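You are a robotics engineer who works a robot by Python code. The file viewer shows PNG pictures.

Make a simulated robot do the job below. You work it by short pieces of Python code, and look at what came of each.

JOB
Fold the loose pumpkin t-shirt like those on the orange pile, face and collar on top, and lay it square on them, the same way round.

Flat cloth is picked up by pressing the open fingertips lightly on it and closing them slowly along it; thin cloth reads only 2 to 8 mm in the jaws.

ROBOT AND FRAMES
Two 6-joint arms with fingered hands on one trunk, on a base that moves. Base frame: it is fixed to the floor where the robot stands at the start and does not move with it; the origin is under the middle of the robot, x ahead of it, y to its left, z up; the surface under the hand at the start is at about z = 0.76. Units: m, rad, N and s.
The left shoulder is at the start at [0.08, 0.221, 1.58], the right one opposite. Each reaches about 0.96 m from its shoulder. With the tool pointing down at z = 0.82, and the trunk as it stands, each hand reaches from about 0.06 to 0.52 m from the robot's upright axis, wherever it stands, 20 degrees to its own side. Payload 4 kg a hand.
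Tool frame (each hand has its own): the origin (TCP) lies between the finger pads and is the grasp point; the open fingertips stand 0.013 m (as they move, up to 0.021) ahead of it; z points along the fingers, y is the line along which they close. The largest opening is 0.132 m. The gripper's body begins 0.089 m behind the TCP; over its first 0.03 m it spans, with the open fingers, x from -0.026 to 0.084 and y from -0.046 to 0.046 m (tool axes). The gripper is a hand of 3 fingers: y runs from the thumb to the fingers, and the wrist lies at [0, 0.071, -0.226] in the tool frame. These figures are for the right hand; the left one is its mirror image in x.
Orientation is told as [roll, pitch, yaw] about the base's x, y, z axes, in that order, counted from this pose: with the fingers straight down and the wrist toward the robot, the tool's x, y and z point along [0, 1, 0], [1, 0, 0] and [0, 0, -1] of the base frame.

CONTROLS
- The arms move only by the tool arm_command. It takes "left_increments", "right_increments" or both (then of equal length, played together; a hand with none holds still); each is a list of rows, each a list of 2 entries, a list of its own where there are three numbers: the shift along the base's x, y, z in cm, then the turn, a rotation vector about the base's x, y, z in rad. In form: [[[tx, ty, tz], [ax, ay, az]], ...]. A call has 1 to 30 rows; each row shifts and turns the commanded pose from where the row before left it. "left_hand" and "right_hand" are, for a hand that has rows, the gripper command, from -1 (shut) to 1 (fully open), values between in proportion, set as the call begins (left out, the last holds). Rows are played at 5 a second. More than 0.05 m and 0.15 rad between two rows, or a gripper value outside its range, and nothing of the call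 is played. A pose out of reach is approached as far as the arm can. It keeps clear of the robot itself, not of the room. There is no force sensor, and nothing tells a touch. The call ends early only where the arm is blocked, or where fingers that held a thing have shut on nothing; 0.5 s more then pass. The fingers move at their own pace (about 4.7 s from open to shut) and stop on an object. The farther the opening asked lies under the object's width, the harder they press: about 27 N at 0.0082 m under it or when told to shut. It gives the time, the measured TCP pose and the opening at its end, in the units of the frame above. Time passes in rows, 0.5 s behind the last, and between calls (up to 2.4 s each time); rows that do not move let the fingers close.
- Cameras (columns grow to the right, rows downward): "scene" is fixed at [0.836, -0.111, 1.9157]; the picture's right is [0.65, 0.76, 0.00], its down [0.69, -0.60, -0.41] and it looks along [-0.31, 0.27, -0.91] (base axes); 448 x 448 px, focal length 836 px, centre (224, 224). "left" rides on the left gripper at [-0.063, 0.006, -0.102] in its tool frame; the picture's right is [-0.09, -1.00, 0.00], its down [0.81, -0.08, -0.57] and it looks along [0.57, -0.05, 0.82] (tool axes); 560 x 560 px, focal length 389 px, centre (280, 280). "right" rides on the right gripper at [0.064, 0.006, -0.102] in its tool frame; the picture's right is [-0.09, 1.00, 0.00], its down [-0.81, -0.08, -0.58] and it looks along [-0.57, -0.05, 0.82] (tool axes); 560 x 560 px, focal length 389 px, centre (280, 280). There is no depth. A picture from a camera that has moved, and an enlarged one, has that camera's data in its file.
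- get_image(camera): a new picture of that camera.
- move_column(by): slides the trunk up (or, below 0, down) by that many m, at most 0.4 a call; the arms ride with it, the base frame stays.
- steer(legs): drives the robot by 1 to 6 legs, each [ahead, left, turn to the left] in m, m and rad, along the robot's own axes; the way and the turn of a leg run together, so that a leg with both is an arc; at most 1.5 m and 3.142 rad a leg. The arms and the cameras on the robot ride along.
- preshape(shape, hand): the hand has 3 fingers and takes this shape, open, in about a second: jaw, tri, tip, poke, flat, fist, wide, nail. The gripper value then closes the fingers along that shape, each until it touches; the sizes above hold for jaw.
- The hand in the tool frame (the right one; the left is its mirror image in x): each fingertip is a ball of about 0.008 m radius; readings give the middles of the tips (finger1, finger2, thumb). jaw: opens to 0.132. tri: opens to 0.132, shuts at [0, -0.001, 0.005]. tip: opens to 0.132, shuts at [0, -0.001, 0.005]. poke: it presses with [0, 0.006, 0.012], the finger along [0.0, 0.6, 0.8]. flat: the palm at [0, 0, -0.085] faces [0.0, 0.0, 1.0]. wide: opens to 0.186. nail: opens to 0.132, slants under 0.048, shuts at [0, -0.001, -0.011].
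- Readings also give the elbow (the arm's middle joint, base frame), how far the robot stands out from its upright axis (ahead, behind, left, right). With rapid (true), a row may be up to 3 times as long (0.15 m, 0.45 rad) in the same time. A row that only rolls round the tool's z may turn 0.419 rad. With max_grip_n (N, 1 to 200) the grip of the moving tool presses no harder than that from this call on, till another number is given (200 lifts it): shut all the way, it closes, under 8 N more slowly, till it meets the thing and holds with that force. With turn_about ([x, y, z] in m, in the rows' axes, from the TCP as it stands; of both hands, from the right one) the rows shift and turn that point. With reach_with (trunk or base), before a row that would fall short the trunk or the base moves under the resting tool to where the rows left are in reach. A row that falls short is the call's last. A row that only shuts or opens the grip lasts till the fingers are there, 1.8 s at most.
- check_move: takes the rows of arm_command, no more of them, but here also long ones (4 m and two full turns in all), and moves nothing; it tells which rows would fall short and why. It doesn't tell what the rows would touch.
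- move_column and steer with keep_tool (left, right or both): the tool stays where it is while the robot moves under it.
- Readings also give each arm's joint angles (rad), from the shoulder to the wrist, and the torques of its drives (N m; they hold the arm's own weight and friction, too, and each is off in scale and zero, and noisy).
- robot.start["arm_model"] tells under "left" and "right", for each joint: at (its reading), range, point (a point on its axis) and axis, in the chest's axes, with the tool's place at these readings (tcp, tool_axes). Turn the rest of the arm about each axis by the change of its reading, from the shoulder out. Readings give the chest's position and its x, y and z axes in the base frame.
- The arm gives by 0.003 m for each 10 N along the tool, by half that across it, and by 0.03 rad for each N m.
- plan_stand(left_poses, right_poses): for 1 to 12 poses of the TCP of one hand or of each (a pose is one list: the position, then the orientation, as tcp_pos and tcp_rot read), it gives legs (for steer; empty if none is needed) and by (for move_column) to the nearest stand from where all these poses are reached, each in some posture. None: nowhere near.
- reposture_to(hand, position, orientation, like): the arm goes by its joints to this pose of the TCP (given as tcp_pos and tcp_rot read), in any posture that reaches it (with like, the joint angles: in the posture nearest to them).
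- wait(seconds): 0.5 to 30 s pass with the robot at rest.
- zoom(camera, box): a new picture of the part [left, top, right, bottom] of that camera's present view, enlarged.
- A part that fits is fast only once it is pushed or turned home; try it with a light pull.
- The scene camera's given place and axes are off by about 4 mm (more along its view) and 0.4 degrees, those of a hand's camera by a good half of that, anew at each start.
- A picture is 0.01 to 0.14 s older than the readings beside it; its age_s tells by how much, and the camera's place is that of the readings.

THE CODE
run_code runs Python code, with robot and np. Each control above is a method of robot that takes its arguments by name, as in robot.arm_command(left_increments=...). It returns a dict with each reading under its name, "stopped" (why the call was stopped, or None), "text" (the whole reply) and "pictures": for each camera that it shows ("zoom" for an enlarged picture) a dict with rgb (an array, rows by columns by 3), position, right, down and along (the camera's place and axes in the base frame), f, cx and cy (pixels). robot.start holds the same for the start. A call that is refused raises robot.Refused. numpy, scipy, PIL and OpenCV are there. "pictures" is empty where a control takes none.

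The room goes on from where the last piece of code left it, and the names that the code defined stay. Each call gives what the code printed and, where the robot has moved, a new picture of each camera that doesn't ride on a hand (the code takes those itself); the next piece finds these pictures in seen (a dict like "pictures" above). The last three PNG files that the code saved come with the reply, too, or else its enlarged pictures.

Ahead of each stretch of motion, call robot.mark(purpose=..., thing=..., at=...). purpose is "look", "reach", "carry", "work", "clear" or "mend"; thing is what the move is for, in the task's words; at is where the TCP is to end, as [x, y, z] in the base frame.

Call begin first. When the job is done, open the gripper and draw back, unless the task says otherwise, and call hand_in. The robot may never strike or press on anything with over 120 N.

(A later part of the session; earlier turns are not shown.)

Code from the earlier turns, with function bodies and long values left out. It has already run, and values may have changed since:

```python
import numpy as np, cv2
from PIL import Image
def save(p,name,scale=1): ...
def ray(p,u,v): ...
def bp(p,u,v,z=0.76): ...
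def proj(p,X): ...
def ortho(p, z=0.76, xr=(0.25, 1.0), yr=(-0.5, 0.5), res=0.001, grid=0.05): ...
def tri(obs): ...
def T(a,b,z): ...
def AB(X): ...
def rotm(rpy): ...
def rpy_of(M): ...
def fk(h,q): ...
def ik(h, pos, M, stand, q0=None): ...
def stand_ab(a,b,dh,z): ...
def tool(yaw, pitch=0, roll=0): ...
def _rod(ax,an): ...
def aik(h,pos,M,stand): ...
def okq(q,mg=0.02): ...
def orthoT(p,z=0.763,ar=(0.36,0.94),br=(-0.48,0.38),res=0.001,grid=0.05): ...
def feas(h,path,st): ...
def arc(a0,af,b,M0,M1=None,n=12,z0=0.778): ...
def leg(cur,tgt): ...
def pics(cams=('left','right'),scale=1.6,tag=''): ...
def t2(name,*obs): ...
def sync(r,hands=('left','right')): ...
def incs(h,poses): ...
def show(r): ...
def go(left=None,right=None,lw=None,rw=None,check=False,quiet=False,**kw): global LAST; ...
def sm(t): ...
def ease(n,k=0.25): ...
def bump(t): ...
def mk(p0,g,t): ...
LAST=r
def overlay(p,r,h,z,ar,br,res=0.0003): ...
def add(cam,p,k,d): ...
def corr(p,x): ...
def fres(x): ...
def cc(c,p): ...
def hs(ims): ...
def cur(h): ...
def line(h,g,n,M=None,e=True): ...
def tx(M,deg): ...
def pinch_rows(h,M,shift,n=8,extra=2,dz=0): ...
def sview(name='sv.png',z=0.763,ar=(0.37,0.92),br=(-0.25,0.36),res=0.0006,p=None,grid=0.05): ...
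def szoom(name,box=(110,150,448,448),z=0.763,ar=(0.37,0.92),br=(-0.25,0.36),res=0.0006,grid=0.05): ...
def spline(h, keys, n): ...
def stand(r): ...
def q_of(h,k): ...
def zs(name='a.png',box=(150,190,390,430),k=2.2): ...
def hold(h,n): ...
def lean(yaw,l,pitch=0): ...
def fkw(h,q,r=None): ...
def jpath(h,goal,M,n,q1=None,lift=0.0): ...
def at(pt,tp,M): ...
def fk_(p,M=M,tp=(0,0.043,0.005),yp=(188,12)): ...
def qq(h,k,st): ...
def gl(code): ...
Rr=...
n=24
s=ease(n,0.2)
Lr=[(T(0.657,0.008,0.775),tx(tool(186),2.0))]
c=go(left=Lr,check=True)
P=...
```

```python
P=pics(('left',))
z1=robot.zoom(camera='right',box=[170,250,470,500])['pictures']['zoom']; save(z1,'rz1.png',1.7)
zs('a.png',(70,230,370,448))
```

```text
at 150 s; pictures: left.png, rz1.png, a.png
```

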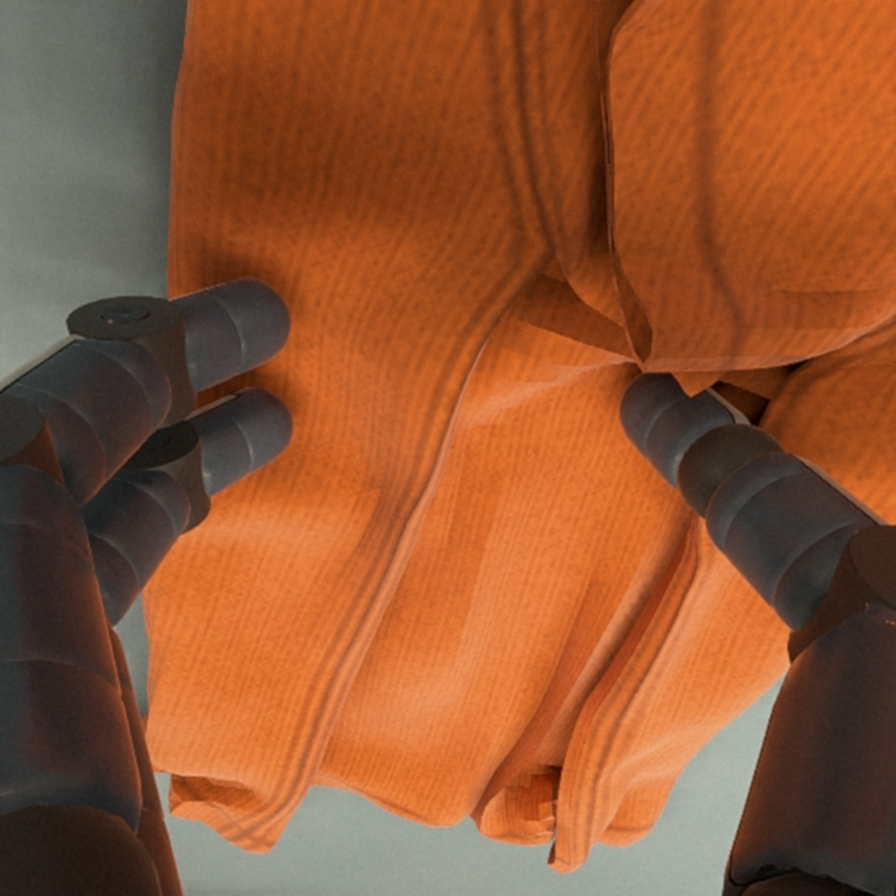

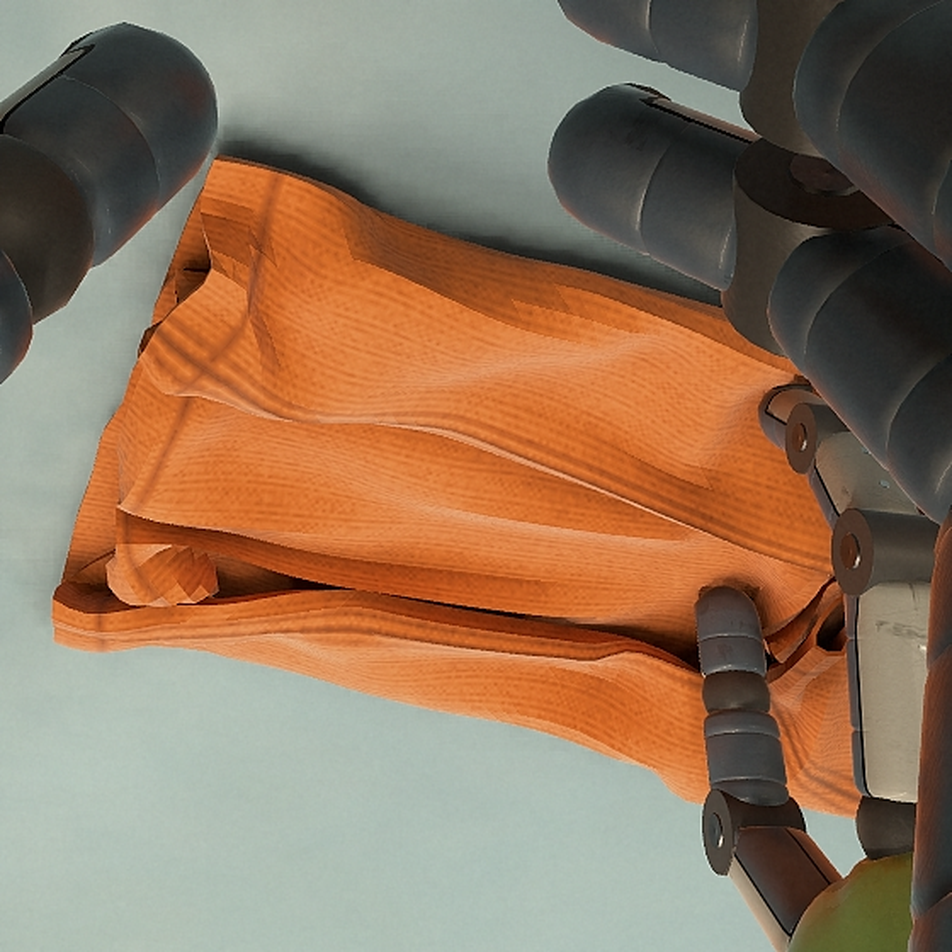

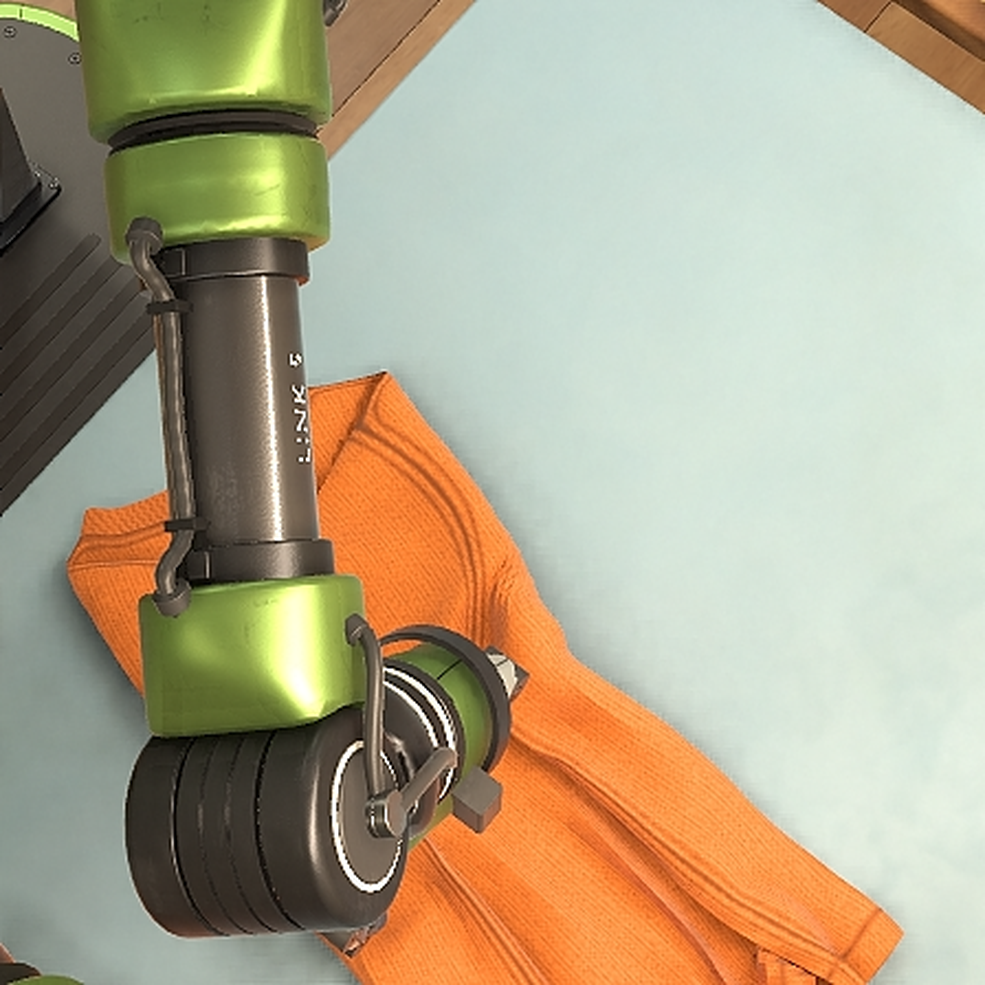

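```python
s=ease(8,0.2)
Lr=[(T(0.617+0.003*t,-0.09+0.018*t,0.775),tx(tool(270.6+14*t),2.0)) for t in s]
c=go(left=Lr,check=True)
if 'every row' in c['text']:
    r=go(left=Lr,lw=0.088)
    P=pics(('left',))
    P['right']=robot.get_image(camera='right')['pictures']['right']
    Image.fromarray(orthoT(cc('right',P['right']),0.766,(0.38,0.86),(-0.25,0.10),0.0006,0.05)).save('o.png')
    sview()
```

```text
every row is in reach
left fingertips at the last pose, as now bent (base frame): [[0.629, 0.005, 0.771], [0.651, 0.014, 0.771], [0.604, 0.084, 0.769]]
t 152.3 stopped None
left abz [ 0.6209 -0.0733  0.7763] err mm [ 0.9 -1.3  1.3] rot err [-0.001  0.002  0.006] w 0.0575
    tips tool [[-0.0122, 0.0373, 0.0055], [0.0121, 0.0381, 0.006], [-0.0006, -0.0362, 0.0023]] tips abz [[0.6188, -0.1127, 0.7721], [0.6425, -0.1072, 0.7716], [0.611, -0.0386, 0.7727]]
    q [-0.754, 0.637, 0.0, 0.668, -0.347, -1.873, -0.564] tau [-1.32, 21.31, -0.15, 4.92, -0.1, 0.11, 0.19]
right abz [ 0.7598 -0.2694  0.8831] err mm [-0.2  0.6 -1.9] rot err [-0.001  0.002 -0.003] w 0.0343
    tips tool [[0.0124, 0.0246, 0.005], [-0.0116, 0.0256, 0.0048], [-0.0001, -0.0262, 0.0036]] tips abz [[0.7392, -0.2877, 0.8781], [0.732, -0.2648, 0.8784], [0.7851, -0.2626, 0.8794]]
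    q [0.218, 0.288, 0.0, 1.536, 0.321, -1.201, 2.644] tau [0.88, 18.18, -0.15, 8.32, 0.29, 0.58, 0.26]
at 152 s; pictures: scene, left.png, o.png, sv.png
```

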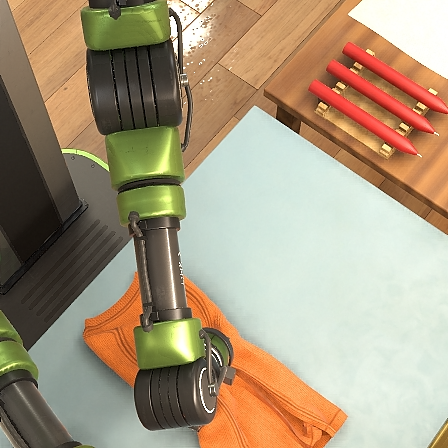

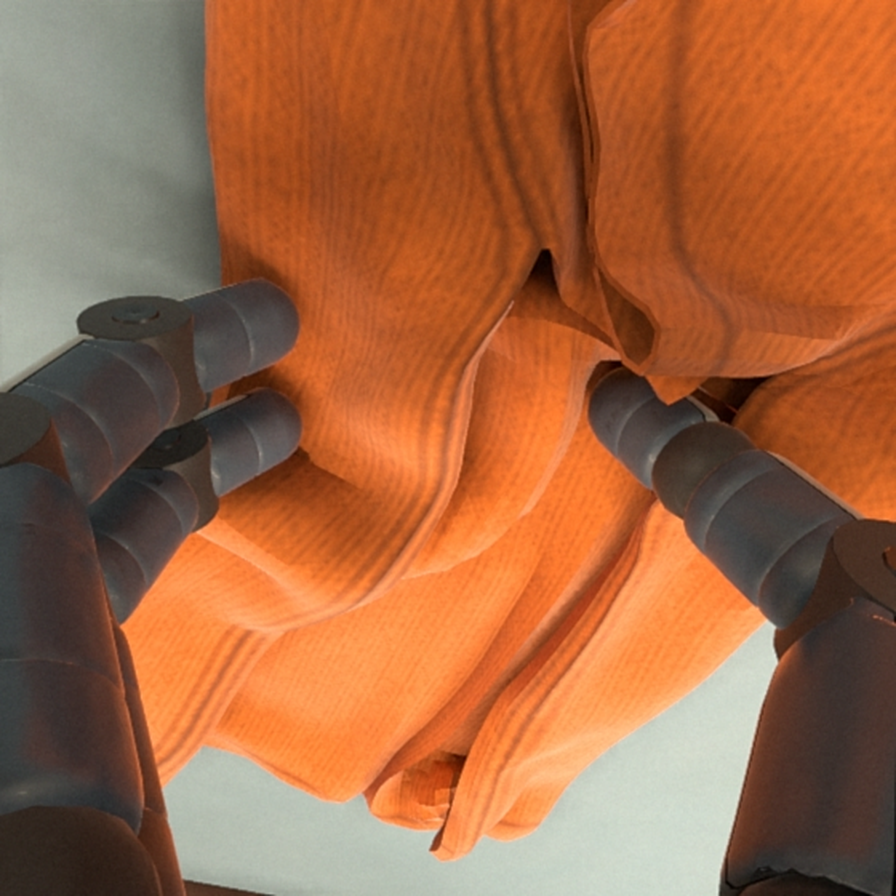

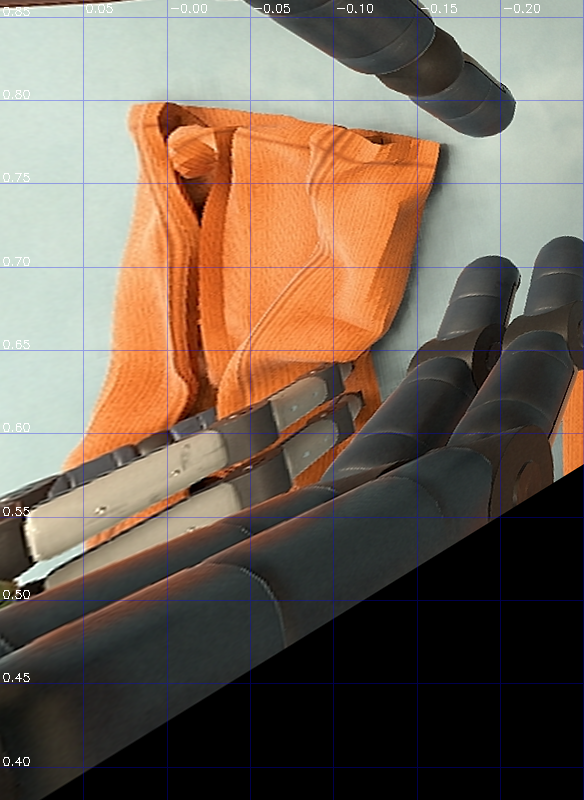

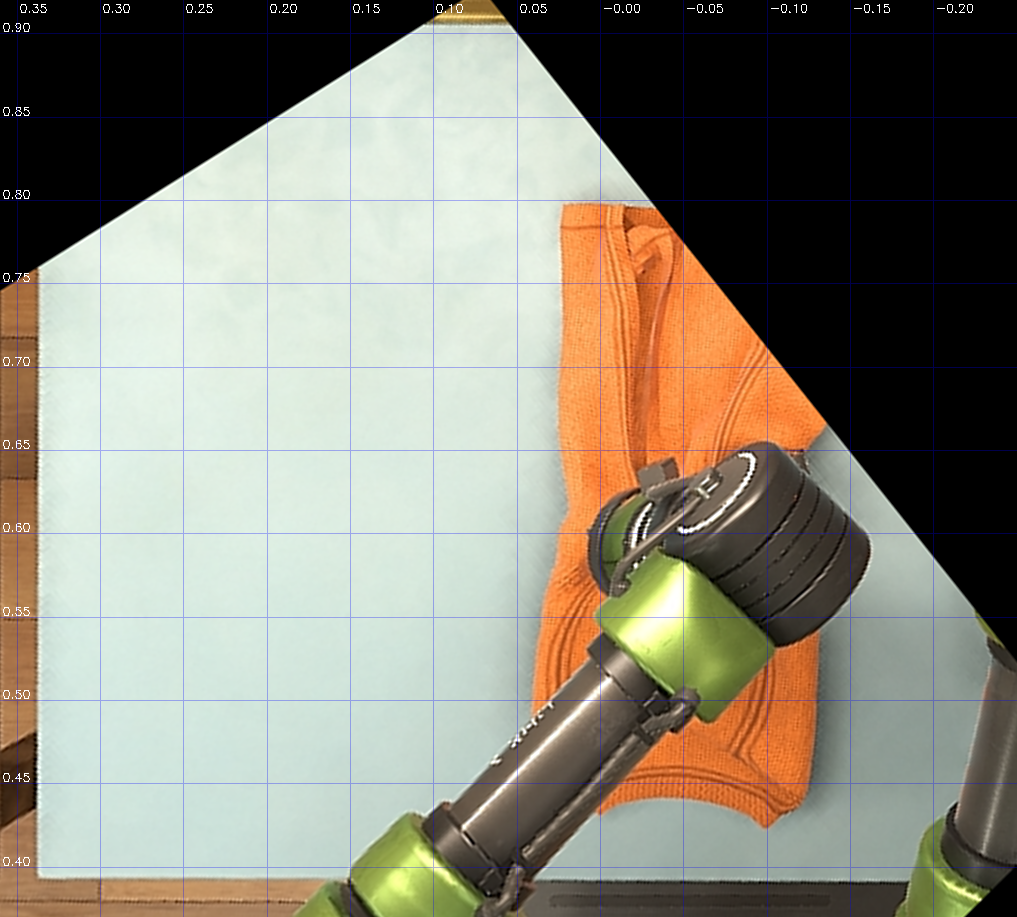

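```python
robot.mark(purpose='mend',thing='spread the bunched middle of the pumpkin t-shirt',at=T(0.62,-0.072,0.778).tolist())
s=ease(8,0.2)
Lr=[(T(0.62,-0.072,0.775+0.0025*min(1,(i+1)/2)),tx(tool(284.6-19*t),2.0)) for i,t in enumerate(s)]
r=go(left=Lr,lw=0.082)
P=pics(('left',))
P['right']=robot.get_image(camera='right')['pictures']['right']
Image.fromarray(orthoT(cc('right',P['right']),0.766,(0.38,0.86),(-0.25,0.10),0.0006,0.05)).save('o.png')
sview()
```

```text
t 154.6 stopped None
left abz [ 0.6204 -0.0726  0.7769] err mm [ 0.4 -0.6 -0.6] rot err [0.002 0.007 0.004] w 0.0621
    tips tool [[-0.0126, 0.0386, 0.0045], [0.013, 0.0401, 0.0054], [-0.0003, -0.0405, 0.0039]] tips abz [[0.605, -0.1103, 0.7738], [0.6304, -0.1137, 0.7727], [0.6231, -0.0323, 0.7717]]
    q [-0.78, 0.569, 0.0, 0.792, -0.499, -1.803, -0.869] tau [-1.68, 22.26, -0.07, 5.22, -0.43, 0.02, 0.15]
right abz [ 0.7599 -0.2694  0.8831] err mm [-0.1  0.6 -1.9] rot err [-0.001  0.002 -0.003] w 0.0343
    tips tool [[0.0124, 0.0246, 0.005], [-0.0116, 0.0256, 0.0048], [-0.0001, -0.0262, 0.0036]] tips abz [[0.7393, -0.2877, 0.8781], [0.7322, -0.2647, 0.8784], [0.7852, -0.2626, 0.8794]]
    q [0.218, 0.288, 0.0, 1.536, 0.321, -1.201, 2.644] tau [1.48, 18.07, -0.52, 8.55, 0.31, 0.54, 0.24]
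at 157 s; pictures: scene, left.png, o.png, sv.png
```

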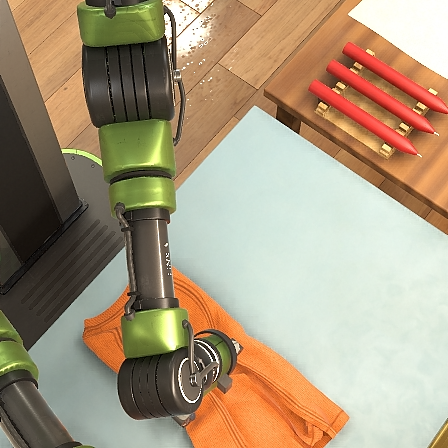

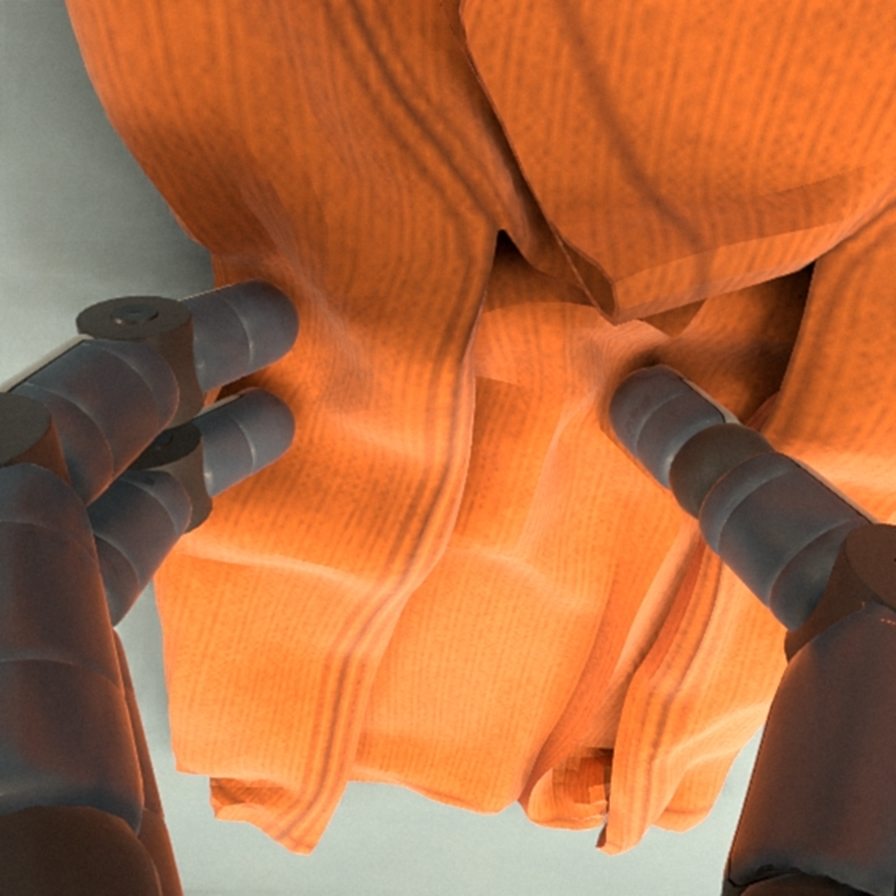

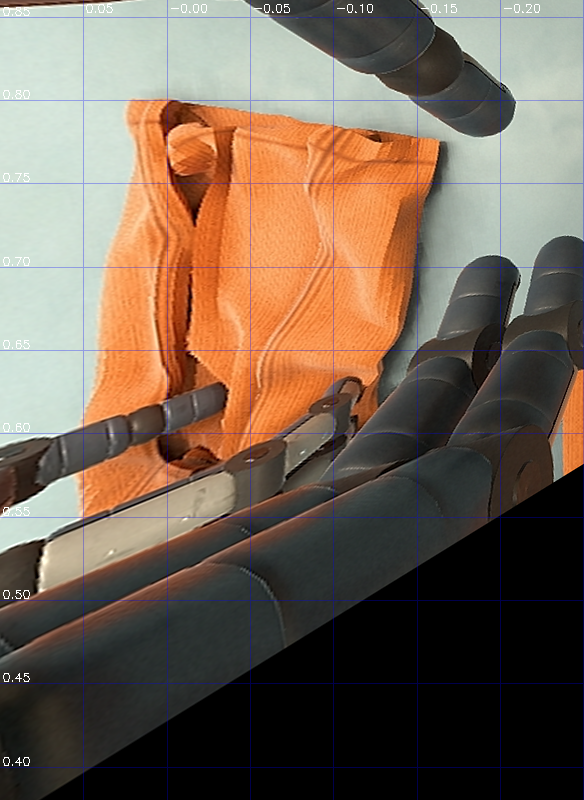

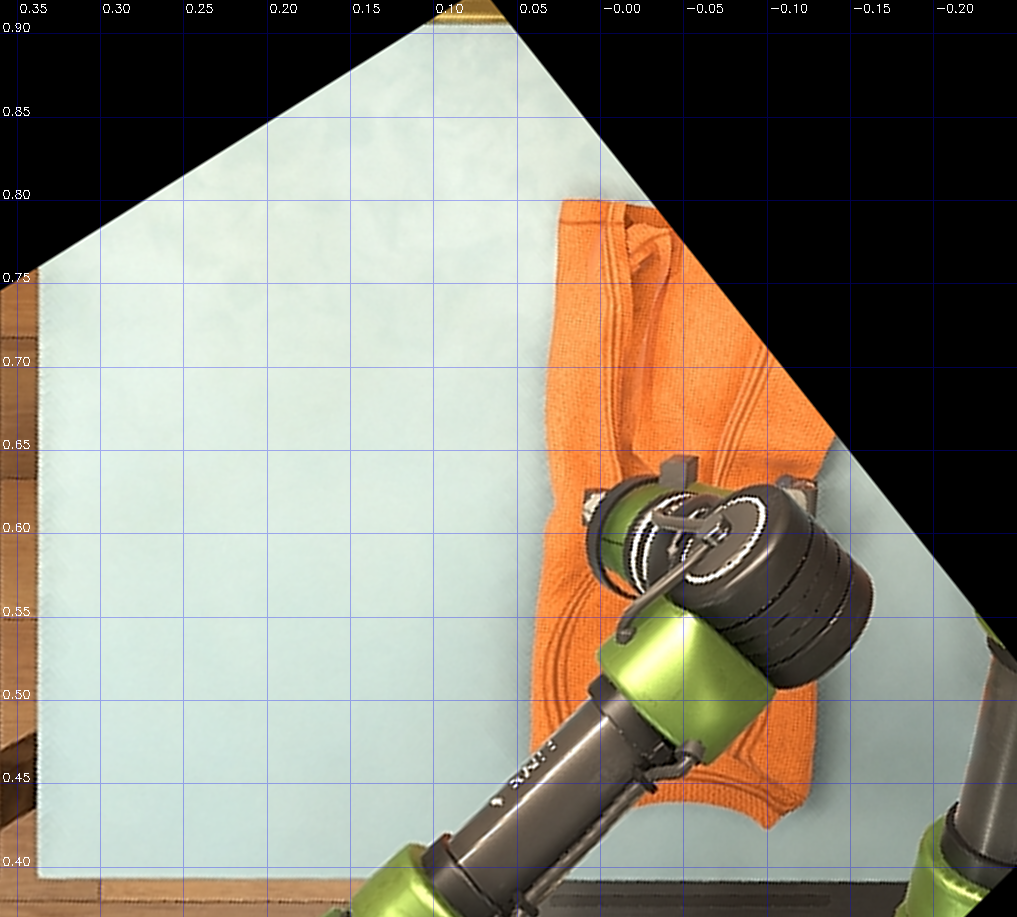

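```python
Lr=[(T(0.62,-0.072,0.7775+0.0035*min(1,(i+1)/2)),tx(tool(265.6),2.0)) for i in range(5)]
r=go(left=Lr)
P=pics(('left',))
P['right']=robot.get_image(camera='right')['pictures']['right']
Image.fromarray(orthoT(cc('right',P['right']),0.766,(0.38,0.86),(-0.25,0.10),0.0006,0.05)).save('o.png')
sview()
```

```text
t 158.4 stopped None
left abz [ 0.6206 -0.0724  0.7798] err mm [ 0.6 -0.4 -1.2] rot err [0.    0.007 0.004] w 0.0611
    tips tool [[-0.0115, 0.0376, 0.005], [0.0121, 0.0391, 0.0043], [0.0005, -0.0401, 0.0037]] tips abz [[0.6063, -0.1092, 0.7762], [0.6298, -0.1124, 0.7768], [0.624, -0.0326, 0.7747]]
    q [-0.78, 0.562, 0.0, 0.812, -0.499, -1.813, -0.876] tau [-1.69, 23.45, 0.39, 5.31, -0.59, 0.02, 0.19]
right abz [ 0.76   -0.2694  0.883 ] err mm [-0.   0.6 -2. ] rot err [-0.001  0.002 -0.003] w 0.0343
    tips tool [[0.0124, 0.0246, 0.005], [-0.0116, 0.0256, 0.0048], [-0.0001, -0.0262, 0.0036]] tips abz [[0.7394, -0.2877, 0.878], [0.7323, -0.2647, 0.8783], [0.7853, -0.2626, 0.8793]]
    q [0.218, 0.288, 0.0, 1.536, 0.321, -1.201, 2.644] tau [1.12, 17.73, 0.28, 8.31, 0.31, 0.51, 0.13]
at 158 s; pictures: scene, left.png, o.png, sv.png
```

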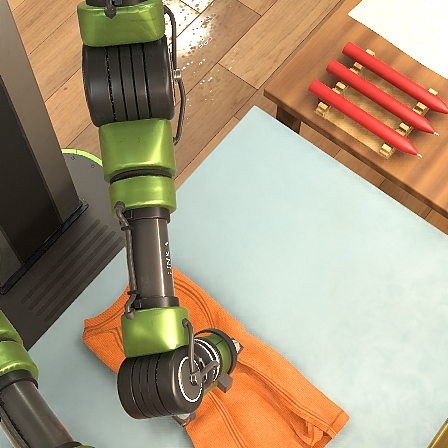

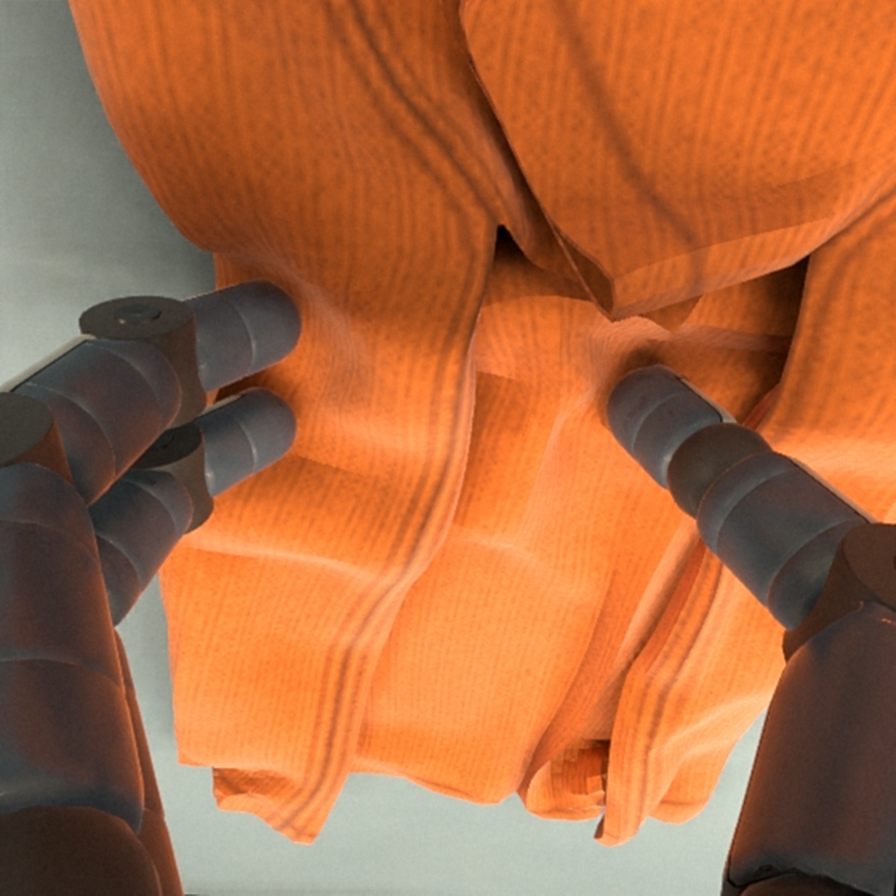

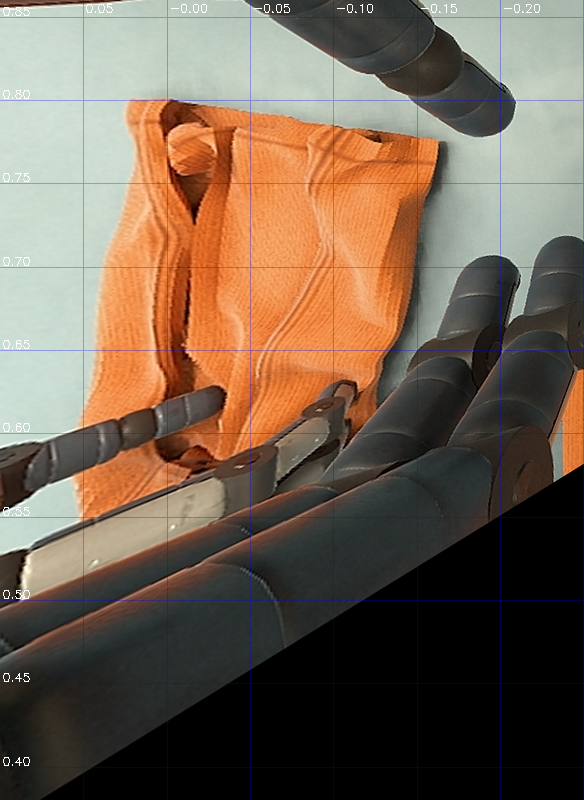

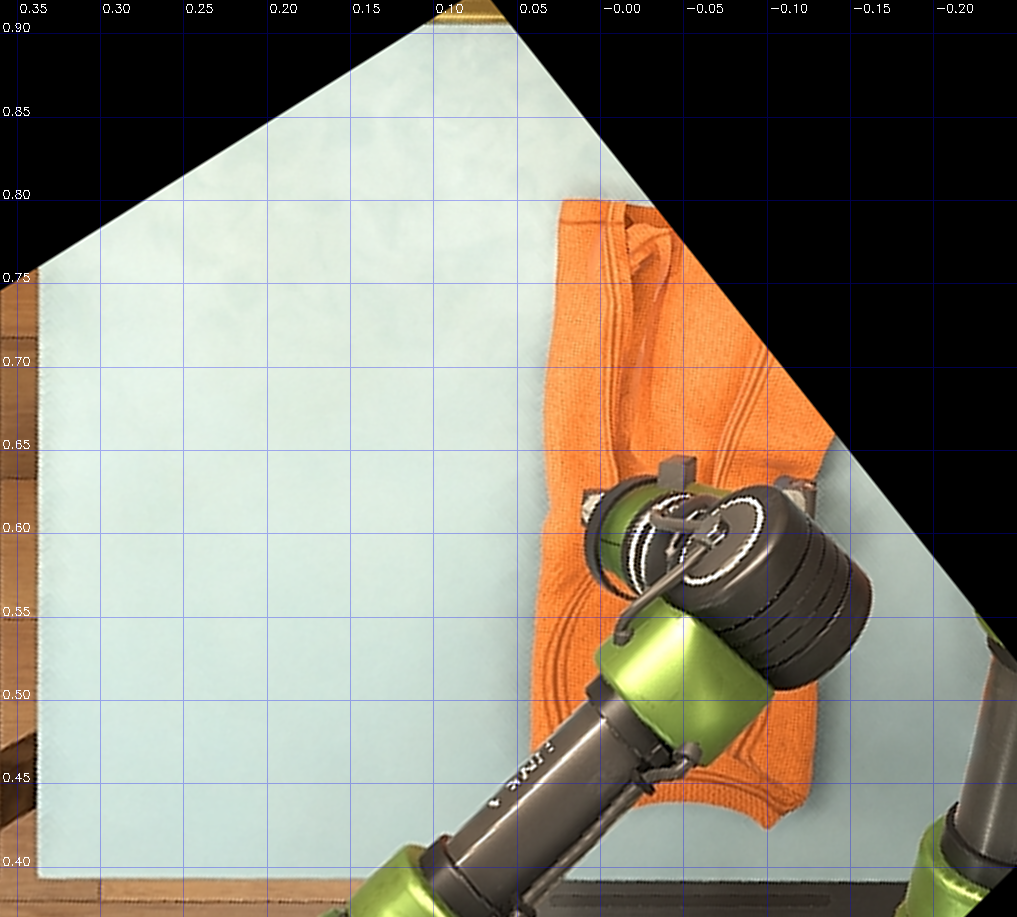

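```python
r=go(left=hold('left',6),lw=0.078)
P=pics(('left',))
P['right']=robot.get_image(camera='right')['pictures']['right']
Image.fromarray(orthoT(cc('right',P['right']),0.766,(0.38,0.86),(-0.25,0.10),0.0006,0.05)).save('o.png')
sview()
```

```text
t 160.4 stopped None
left abz [ 0.6206 -0.0724  0.7798] err mm [ 0.6 -0.4 -1.2] rot err [0.    0.007 0.004] w 0.0764
    tips tool [[-0.0119, 0.0455, 0.0046], [0.0118, 0.0469, 0.0049], [0.0004, -0.0483, 0.004]] tips abz [[0.6054, -0.1171, 0.7769], [0.6289, -0.1202, 0.7765], [0.6245, -0.0244, 0.7741]]
    q [-0.78, 0.564, 0.0, 0.812, -0.499, -1.813, -0.876] tau [-1.94, 23.89, -0.35, 5.85, -0.44, -0.05, 0.22]
right abz [ 0.76   -0.2694  0.8829] err mm [-0.   0.6 -2.1] rot err [-0.001  0.002 -0.003] w 0.0343
    tips tool [[0.0124, 0.0246, 0.005], [-0.0116, 0.0256, 0.0048], [-0.0001, -0.0262, 0.0036]] tips abz [[0.7394, -0.2877, 0.8779], [0.7323, -0.2647, 0.8782], [0.7853, -0.2626, 0.8792]]
    q [0.218, 0.288, 0.0, 1.536, 0.321, -1.201, 2.644] tau [0.58, 18.31, 0.12, 9.29, 0.28, 0.61, 0.15]
at 160 s; pictures: scene, left.png, o.png, sv.png
```

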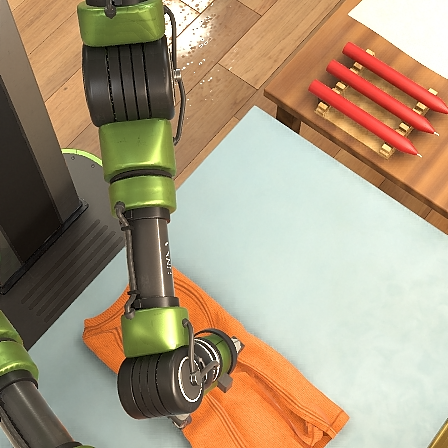

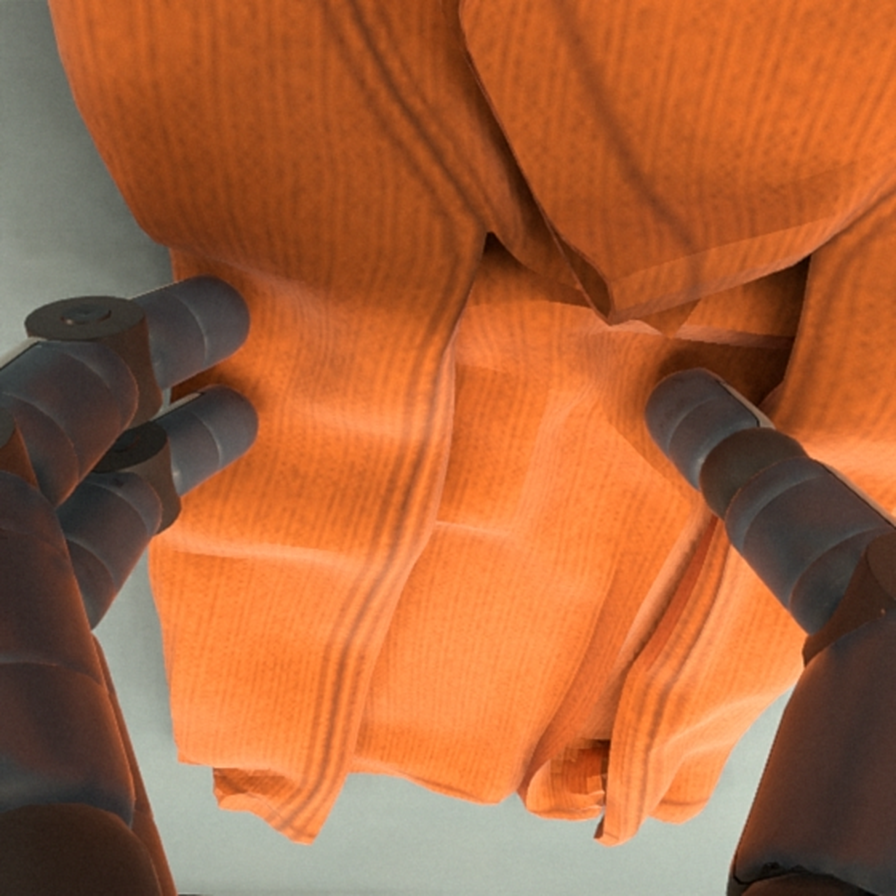

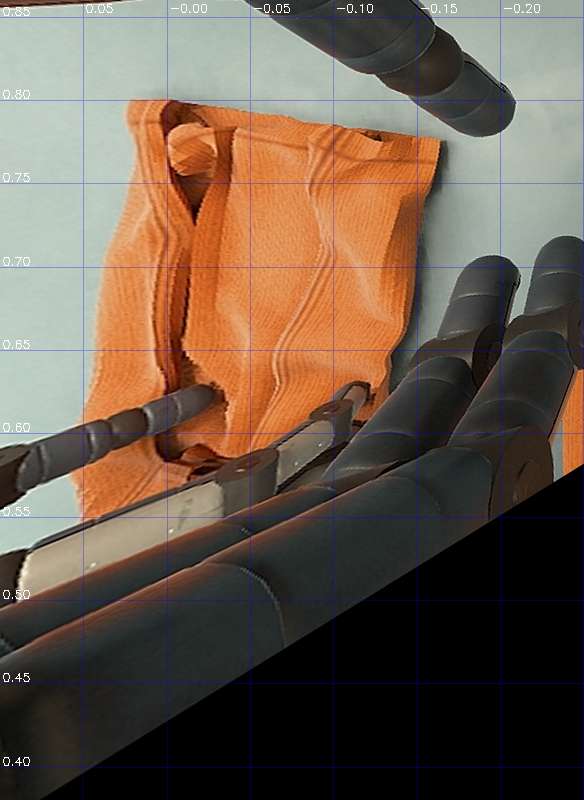

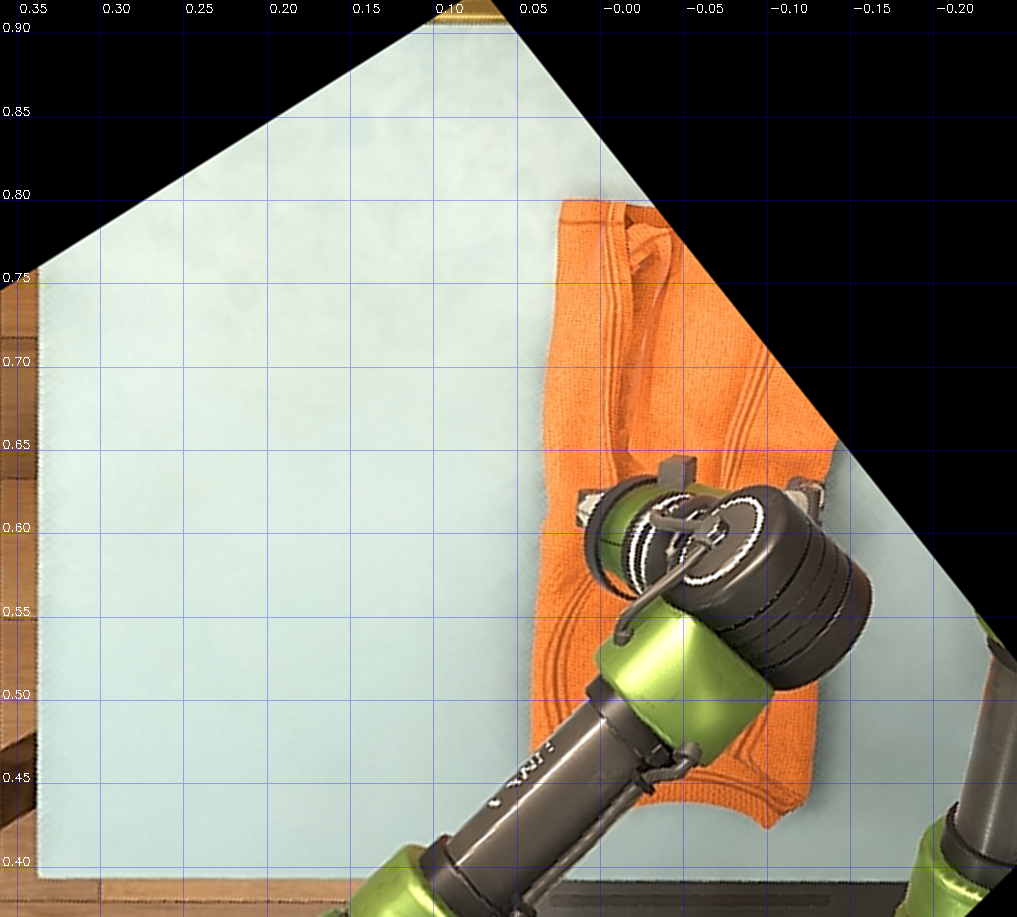

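```python
robot.mark(purpose='reach',thing='hem corners of the pumpkin t-shirt',at=T(0.783,0.0,0.776).tolist())
Lr=line('left',(0.62,-0.071,0.795),2,tool(265.6),e=False)
Lr+=spline('left',[(0.62,-0.071,0.795,265.6,0,0),(0.64,-0.05,0.84,245,0,0),(0.72,-0.01,0.85,205,-3,-3),(0.783,0.002,0.815,178,-6,-5)],20)
Rr=hold('right',9)+spline('right',[(0.76,-0.27,0.885,-165,0,0),(0.765,-0.19,0.86,-167,-3,3),(0.766,-0.138,0.817,-168,-6,5)],13)
c=go(left=Lr,right=Rr,check=True)
for k in [(0.783,0.002,0.776,178,-7,-5)]: print(q_of('left',k))
for k in [(0.766,-0.138,0.776,-168,-7,5),(0.766,-0.138,0.776,-172,-7,5)]: print(q_of('right',k))
print([ (j['range']) for j in robot.start['arm_model']['right']['joints']] if 'joints' in robot.start['arm_model']['right'] else robot.start['arm_model']['right'])
def mx(h,rows):
    I=np.array(incs(h,rows)); return np.linalg.norm(I[:,0],axis=1).max().round(2),np.linalg.norm(I[:,1],axis=1).max().round(3)
print(mx('left',Lr),mx('right',Rr))
```

```text
every row is in reach
left fingertips at the last pose, as now bent (base frame): [[0.722, 0.153, 0.813], [0.724, 0.129, 0.816], [0.816, 0.155, 0.806]]
right fingertips at the last pose, as now bent (base frame): [[0.759, -0.012, 0.811], [0.75, 0.01, 0.814], [0.801, 0.019, 0.809]]
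[-0.42  0.62  0.    0.69 -0.2  -0.76 -2.62]
[-0.02  0.36  0.    1.11  0.25 -0.92  2.89]
[-0.03  0.36  0.    1.12  0.19 -0.91  2.99]
{'at': [-0.2892, 0.62204, 0.0, 0.73269, 0.20473, -2.02074, 0.31468], 'range': [[-1.8675, 1.8675], [-1.15192, 2.16421], [0.0, 0.0], [0.03491, 2.56563], [-2.86234, 2.86234], [-2.00713, 2.00713], [-3.00197, 3.00197]], 'point': [[0.0742, -0.2216, 0.1039], [0.0745, -0.2216, 0.0003], [0.1377, -0.2028, -0.0909], [0.3145, -0.1503, -0.2815], [0.4093, -0.1221, -0.3417], [0.6272, -0.0573, -0.3908], [0.5826, -0.0572, -0.4447]], 'axis': [[0.0035, 0.0005, -1.0], [0.2852, -0.9585, 0.0006], [0.0, 0.0, 0.0], [0.2852, -0.9585, 0.0006], [0.9369, 0.2787, -0.211], [0.2382, -0.9508, -0.1981], [-0.6379, 0.0007, -0.7701]], 'slides': [False, False, False, False, False, False, False], 'tcp': [0.558, -0.0571, -0.6168], 'tool_axes': [[0.0001, 1.0, 0.0008], [1.0, -0.0001, 0.0064], [0.0064, 0.0008, -1.0]]}
(np.float64(1.91), np.float64(0.141)) (np.float64(1.59), np.float64(0.015))
at 160 s; pictures: scene
```

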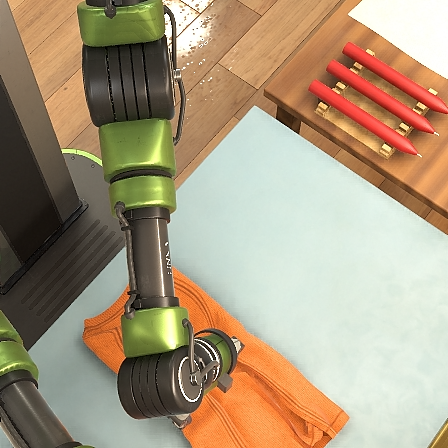

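```python
path=[(0.0,0.776,-7),(0.035,0.795,-3),(0.01,0.86,0),(-0.05,0.915,4),(-0.125,0.93,8),(-0.20,0.90,12),(-0.255,0.85,16),(-0.278,0.805,18)]
for yawR,rollR in [(-168,(5,8,12,14,15,15,15,15)),(-164,(5,6,8,10,12,12,12,12))]:
    print(yawR)
    for (da,z,pt),ro in zip(path,rollR):
        bL=-0.002-0.085*da; bR=-0.134-0.085*da
        print('  ',da,'L',q_of('left',(0.767+da+0.006,bL,z,180,pt,-5)),'R',q_of('right',(0.767+da-0.006,bR,z,yawR,pt,ro)))
```

```text
-168
   0.0 L [-0.44  0.59  0.    0.75 -0.23 -0.8  -2.56] R [-0.03  0.35  0.    1.14  0.24 -0.93  2.9 ]
   0.035 L [-0.43  0.66  0.    0.68 -0.28 -0.73 -2.53] R [ 0.    0.4   0.    1.1   0.32 -0.88  2.85]
   0.01 L [-0.45  0.48  0.    1.17 -0.27 -1.   -2.59] R [ 0.03  0.28  0.    1.45  0.36 -1.05  2.91]
   -0.05 L [-0.51  0.29  0.    1.6  -0.32 -1.18 -2.58] R [ 0.03  0.1   0.    1.83  0.36 -1.16  2.98]
   -0.125 L [-0.61  0.09  0.    1.89 -0.41 -1.24 -2.51] R [ 0.03 -0.13  0.    2.1   0.37 -1.13  3.  ]
   -0.2 L [-0.76 -0.13  0.    2.01 -0.58 -1.17 -2.32] R [ 0.01 -0.41  0.    2.21  0.38 -0.91  2.94]
   -0.255 L [-0.92 -0.28  0.    1.98 -0.79 -1.09 -2.03] R [-0.03 -0.61  0.    2.16  0.46 -0.59  2.83]
   -0.278 L [-1.   -0.32  0.    1.86 -0.93 -1.04 -1.81] R [-0.06 -0.66  0.    2.03  0.6  -0.39  2.67]
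-164
   0.0 L [-0.44  0.59  0.    0.75 -0.23 -0.8  -2.56] R [-0.02  0.35  0.    1.13  0.3  -0.94  2.81]
   0.035 L [-0.43  0.66  0.    0.68 -0.28 -0.73 -2.53] R [-0.01  0.4   0.    1.09  0.34 -0.89  2.78]
   0.01 L [-0.45  0.48  0.    1.17 -0.27 -1.   -2.59] R [ 0.    0.28  0.    1.45  0.33 -1.06  2.85]
   -0.05 L [-0.51  0.29  0.    1.6  -0.32 -1.18 -2.58] R [ 0.01  0.1   0.    1.83  0.34 -1.18  2.91]
   -0.125 L [-0.61  0.09  0.    1.89 -0.41 -1.24 -2.51] R [ 0.01 -0.13  0.    2.11  0.36 -1.15  2.92]
   -0.2 L [-0.76 -0.13  0.    2.01 -0.58 -1.17 -2.32] R [-0.02 -0.4   0.    2.22  0.37 -0.92  2.87]
   -0.255 L [-0.92 -0.28  0.    1.98 -0.79 -1.09 -2.03] R [-0.06 -0.6   0.    2.16  0.44 -0.6   2.77]
   -0.278 L [-1.   -0.32  0.    1.86 -0.93 -1.04 -1.81] R [-0.1  -0.66  0.    2.04  0.55 -0.39  2.64]
at 160 s; pictures: none, as the robot has not moved
```

```python
Rr=hold('right',9)+spline('right',[(0.76,-0.27,0.885,-165,0,0),(0.765,-0.19,0.86,-167,-3,3),(0.766,-0.138,0.817,-168,-6,5)],13)
r=go(left=Lr,right=Rr,lw=0.034)
P=pics(('left','right'))
oL=overlay(cc('left',P['left']),LAST,'left',0.77,(0.70,0.84),(-0.19,0.05)); oR=overlay(cc('right',P['right']),LAST,'right',0.77,(0.70,0.84),(-0.19,0.05))
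Image.fromarray(np.vstack([oL,oR])).save('o.png')
```

```text
t 165.4 stopped None
left abz [0.7834 0.0021 0.8145] err mm [ 0.4  0.1 -0.5] rot err [0.007 0.006 0.007] w 0.0343
    tips tool [[-0.012, 0.0253, 0.0053], [0.0125, 0.025, 0.0045], [0.0004, -0.026, 0.0045]] tips abz [[0.758, 0.0145, 0.8109], [0.7578, -0.0098, 0.8138], [0.8088, 0.0004, 0.8073]]
    q [-0.428, 0.56, 0.0, 0.93, -0.194, -0.916, -2.642] tau [-1.55, 24.75, -1.57, 6.08, -0.16, 0.52, 0.18]
right abz [ 0.7656 -0.1372  0.8153] err mm [-0.4  0.8 -1.7] rot err [-0.003  0.002  0.001] w 0.0343
    tips tool [[0.0124, 0.0246, 0.005], [-0.0116, 0.0256, 0.0048], [-0.0001, -0.0262, 0.0036]] tips abz [[0.7438, -0.1542, 0.8112], [0.7378, -0.1311, 0.814], [0.7907, -0.1311, 0.8095]]
    q [-0.021, 0.33, 0.0, 1.292, 0.223, -1.035, 2.93] tau [1.18, 18.62, -0.56, 8.17, 0.26, 0.56, 0.18]
at 165 s; pictures: scene, left.png, right.png, o.png
```

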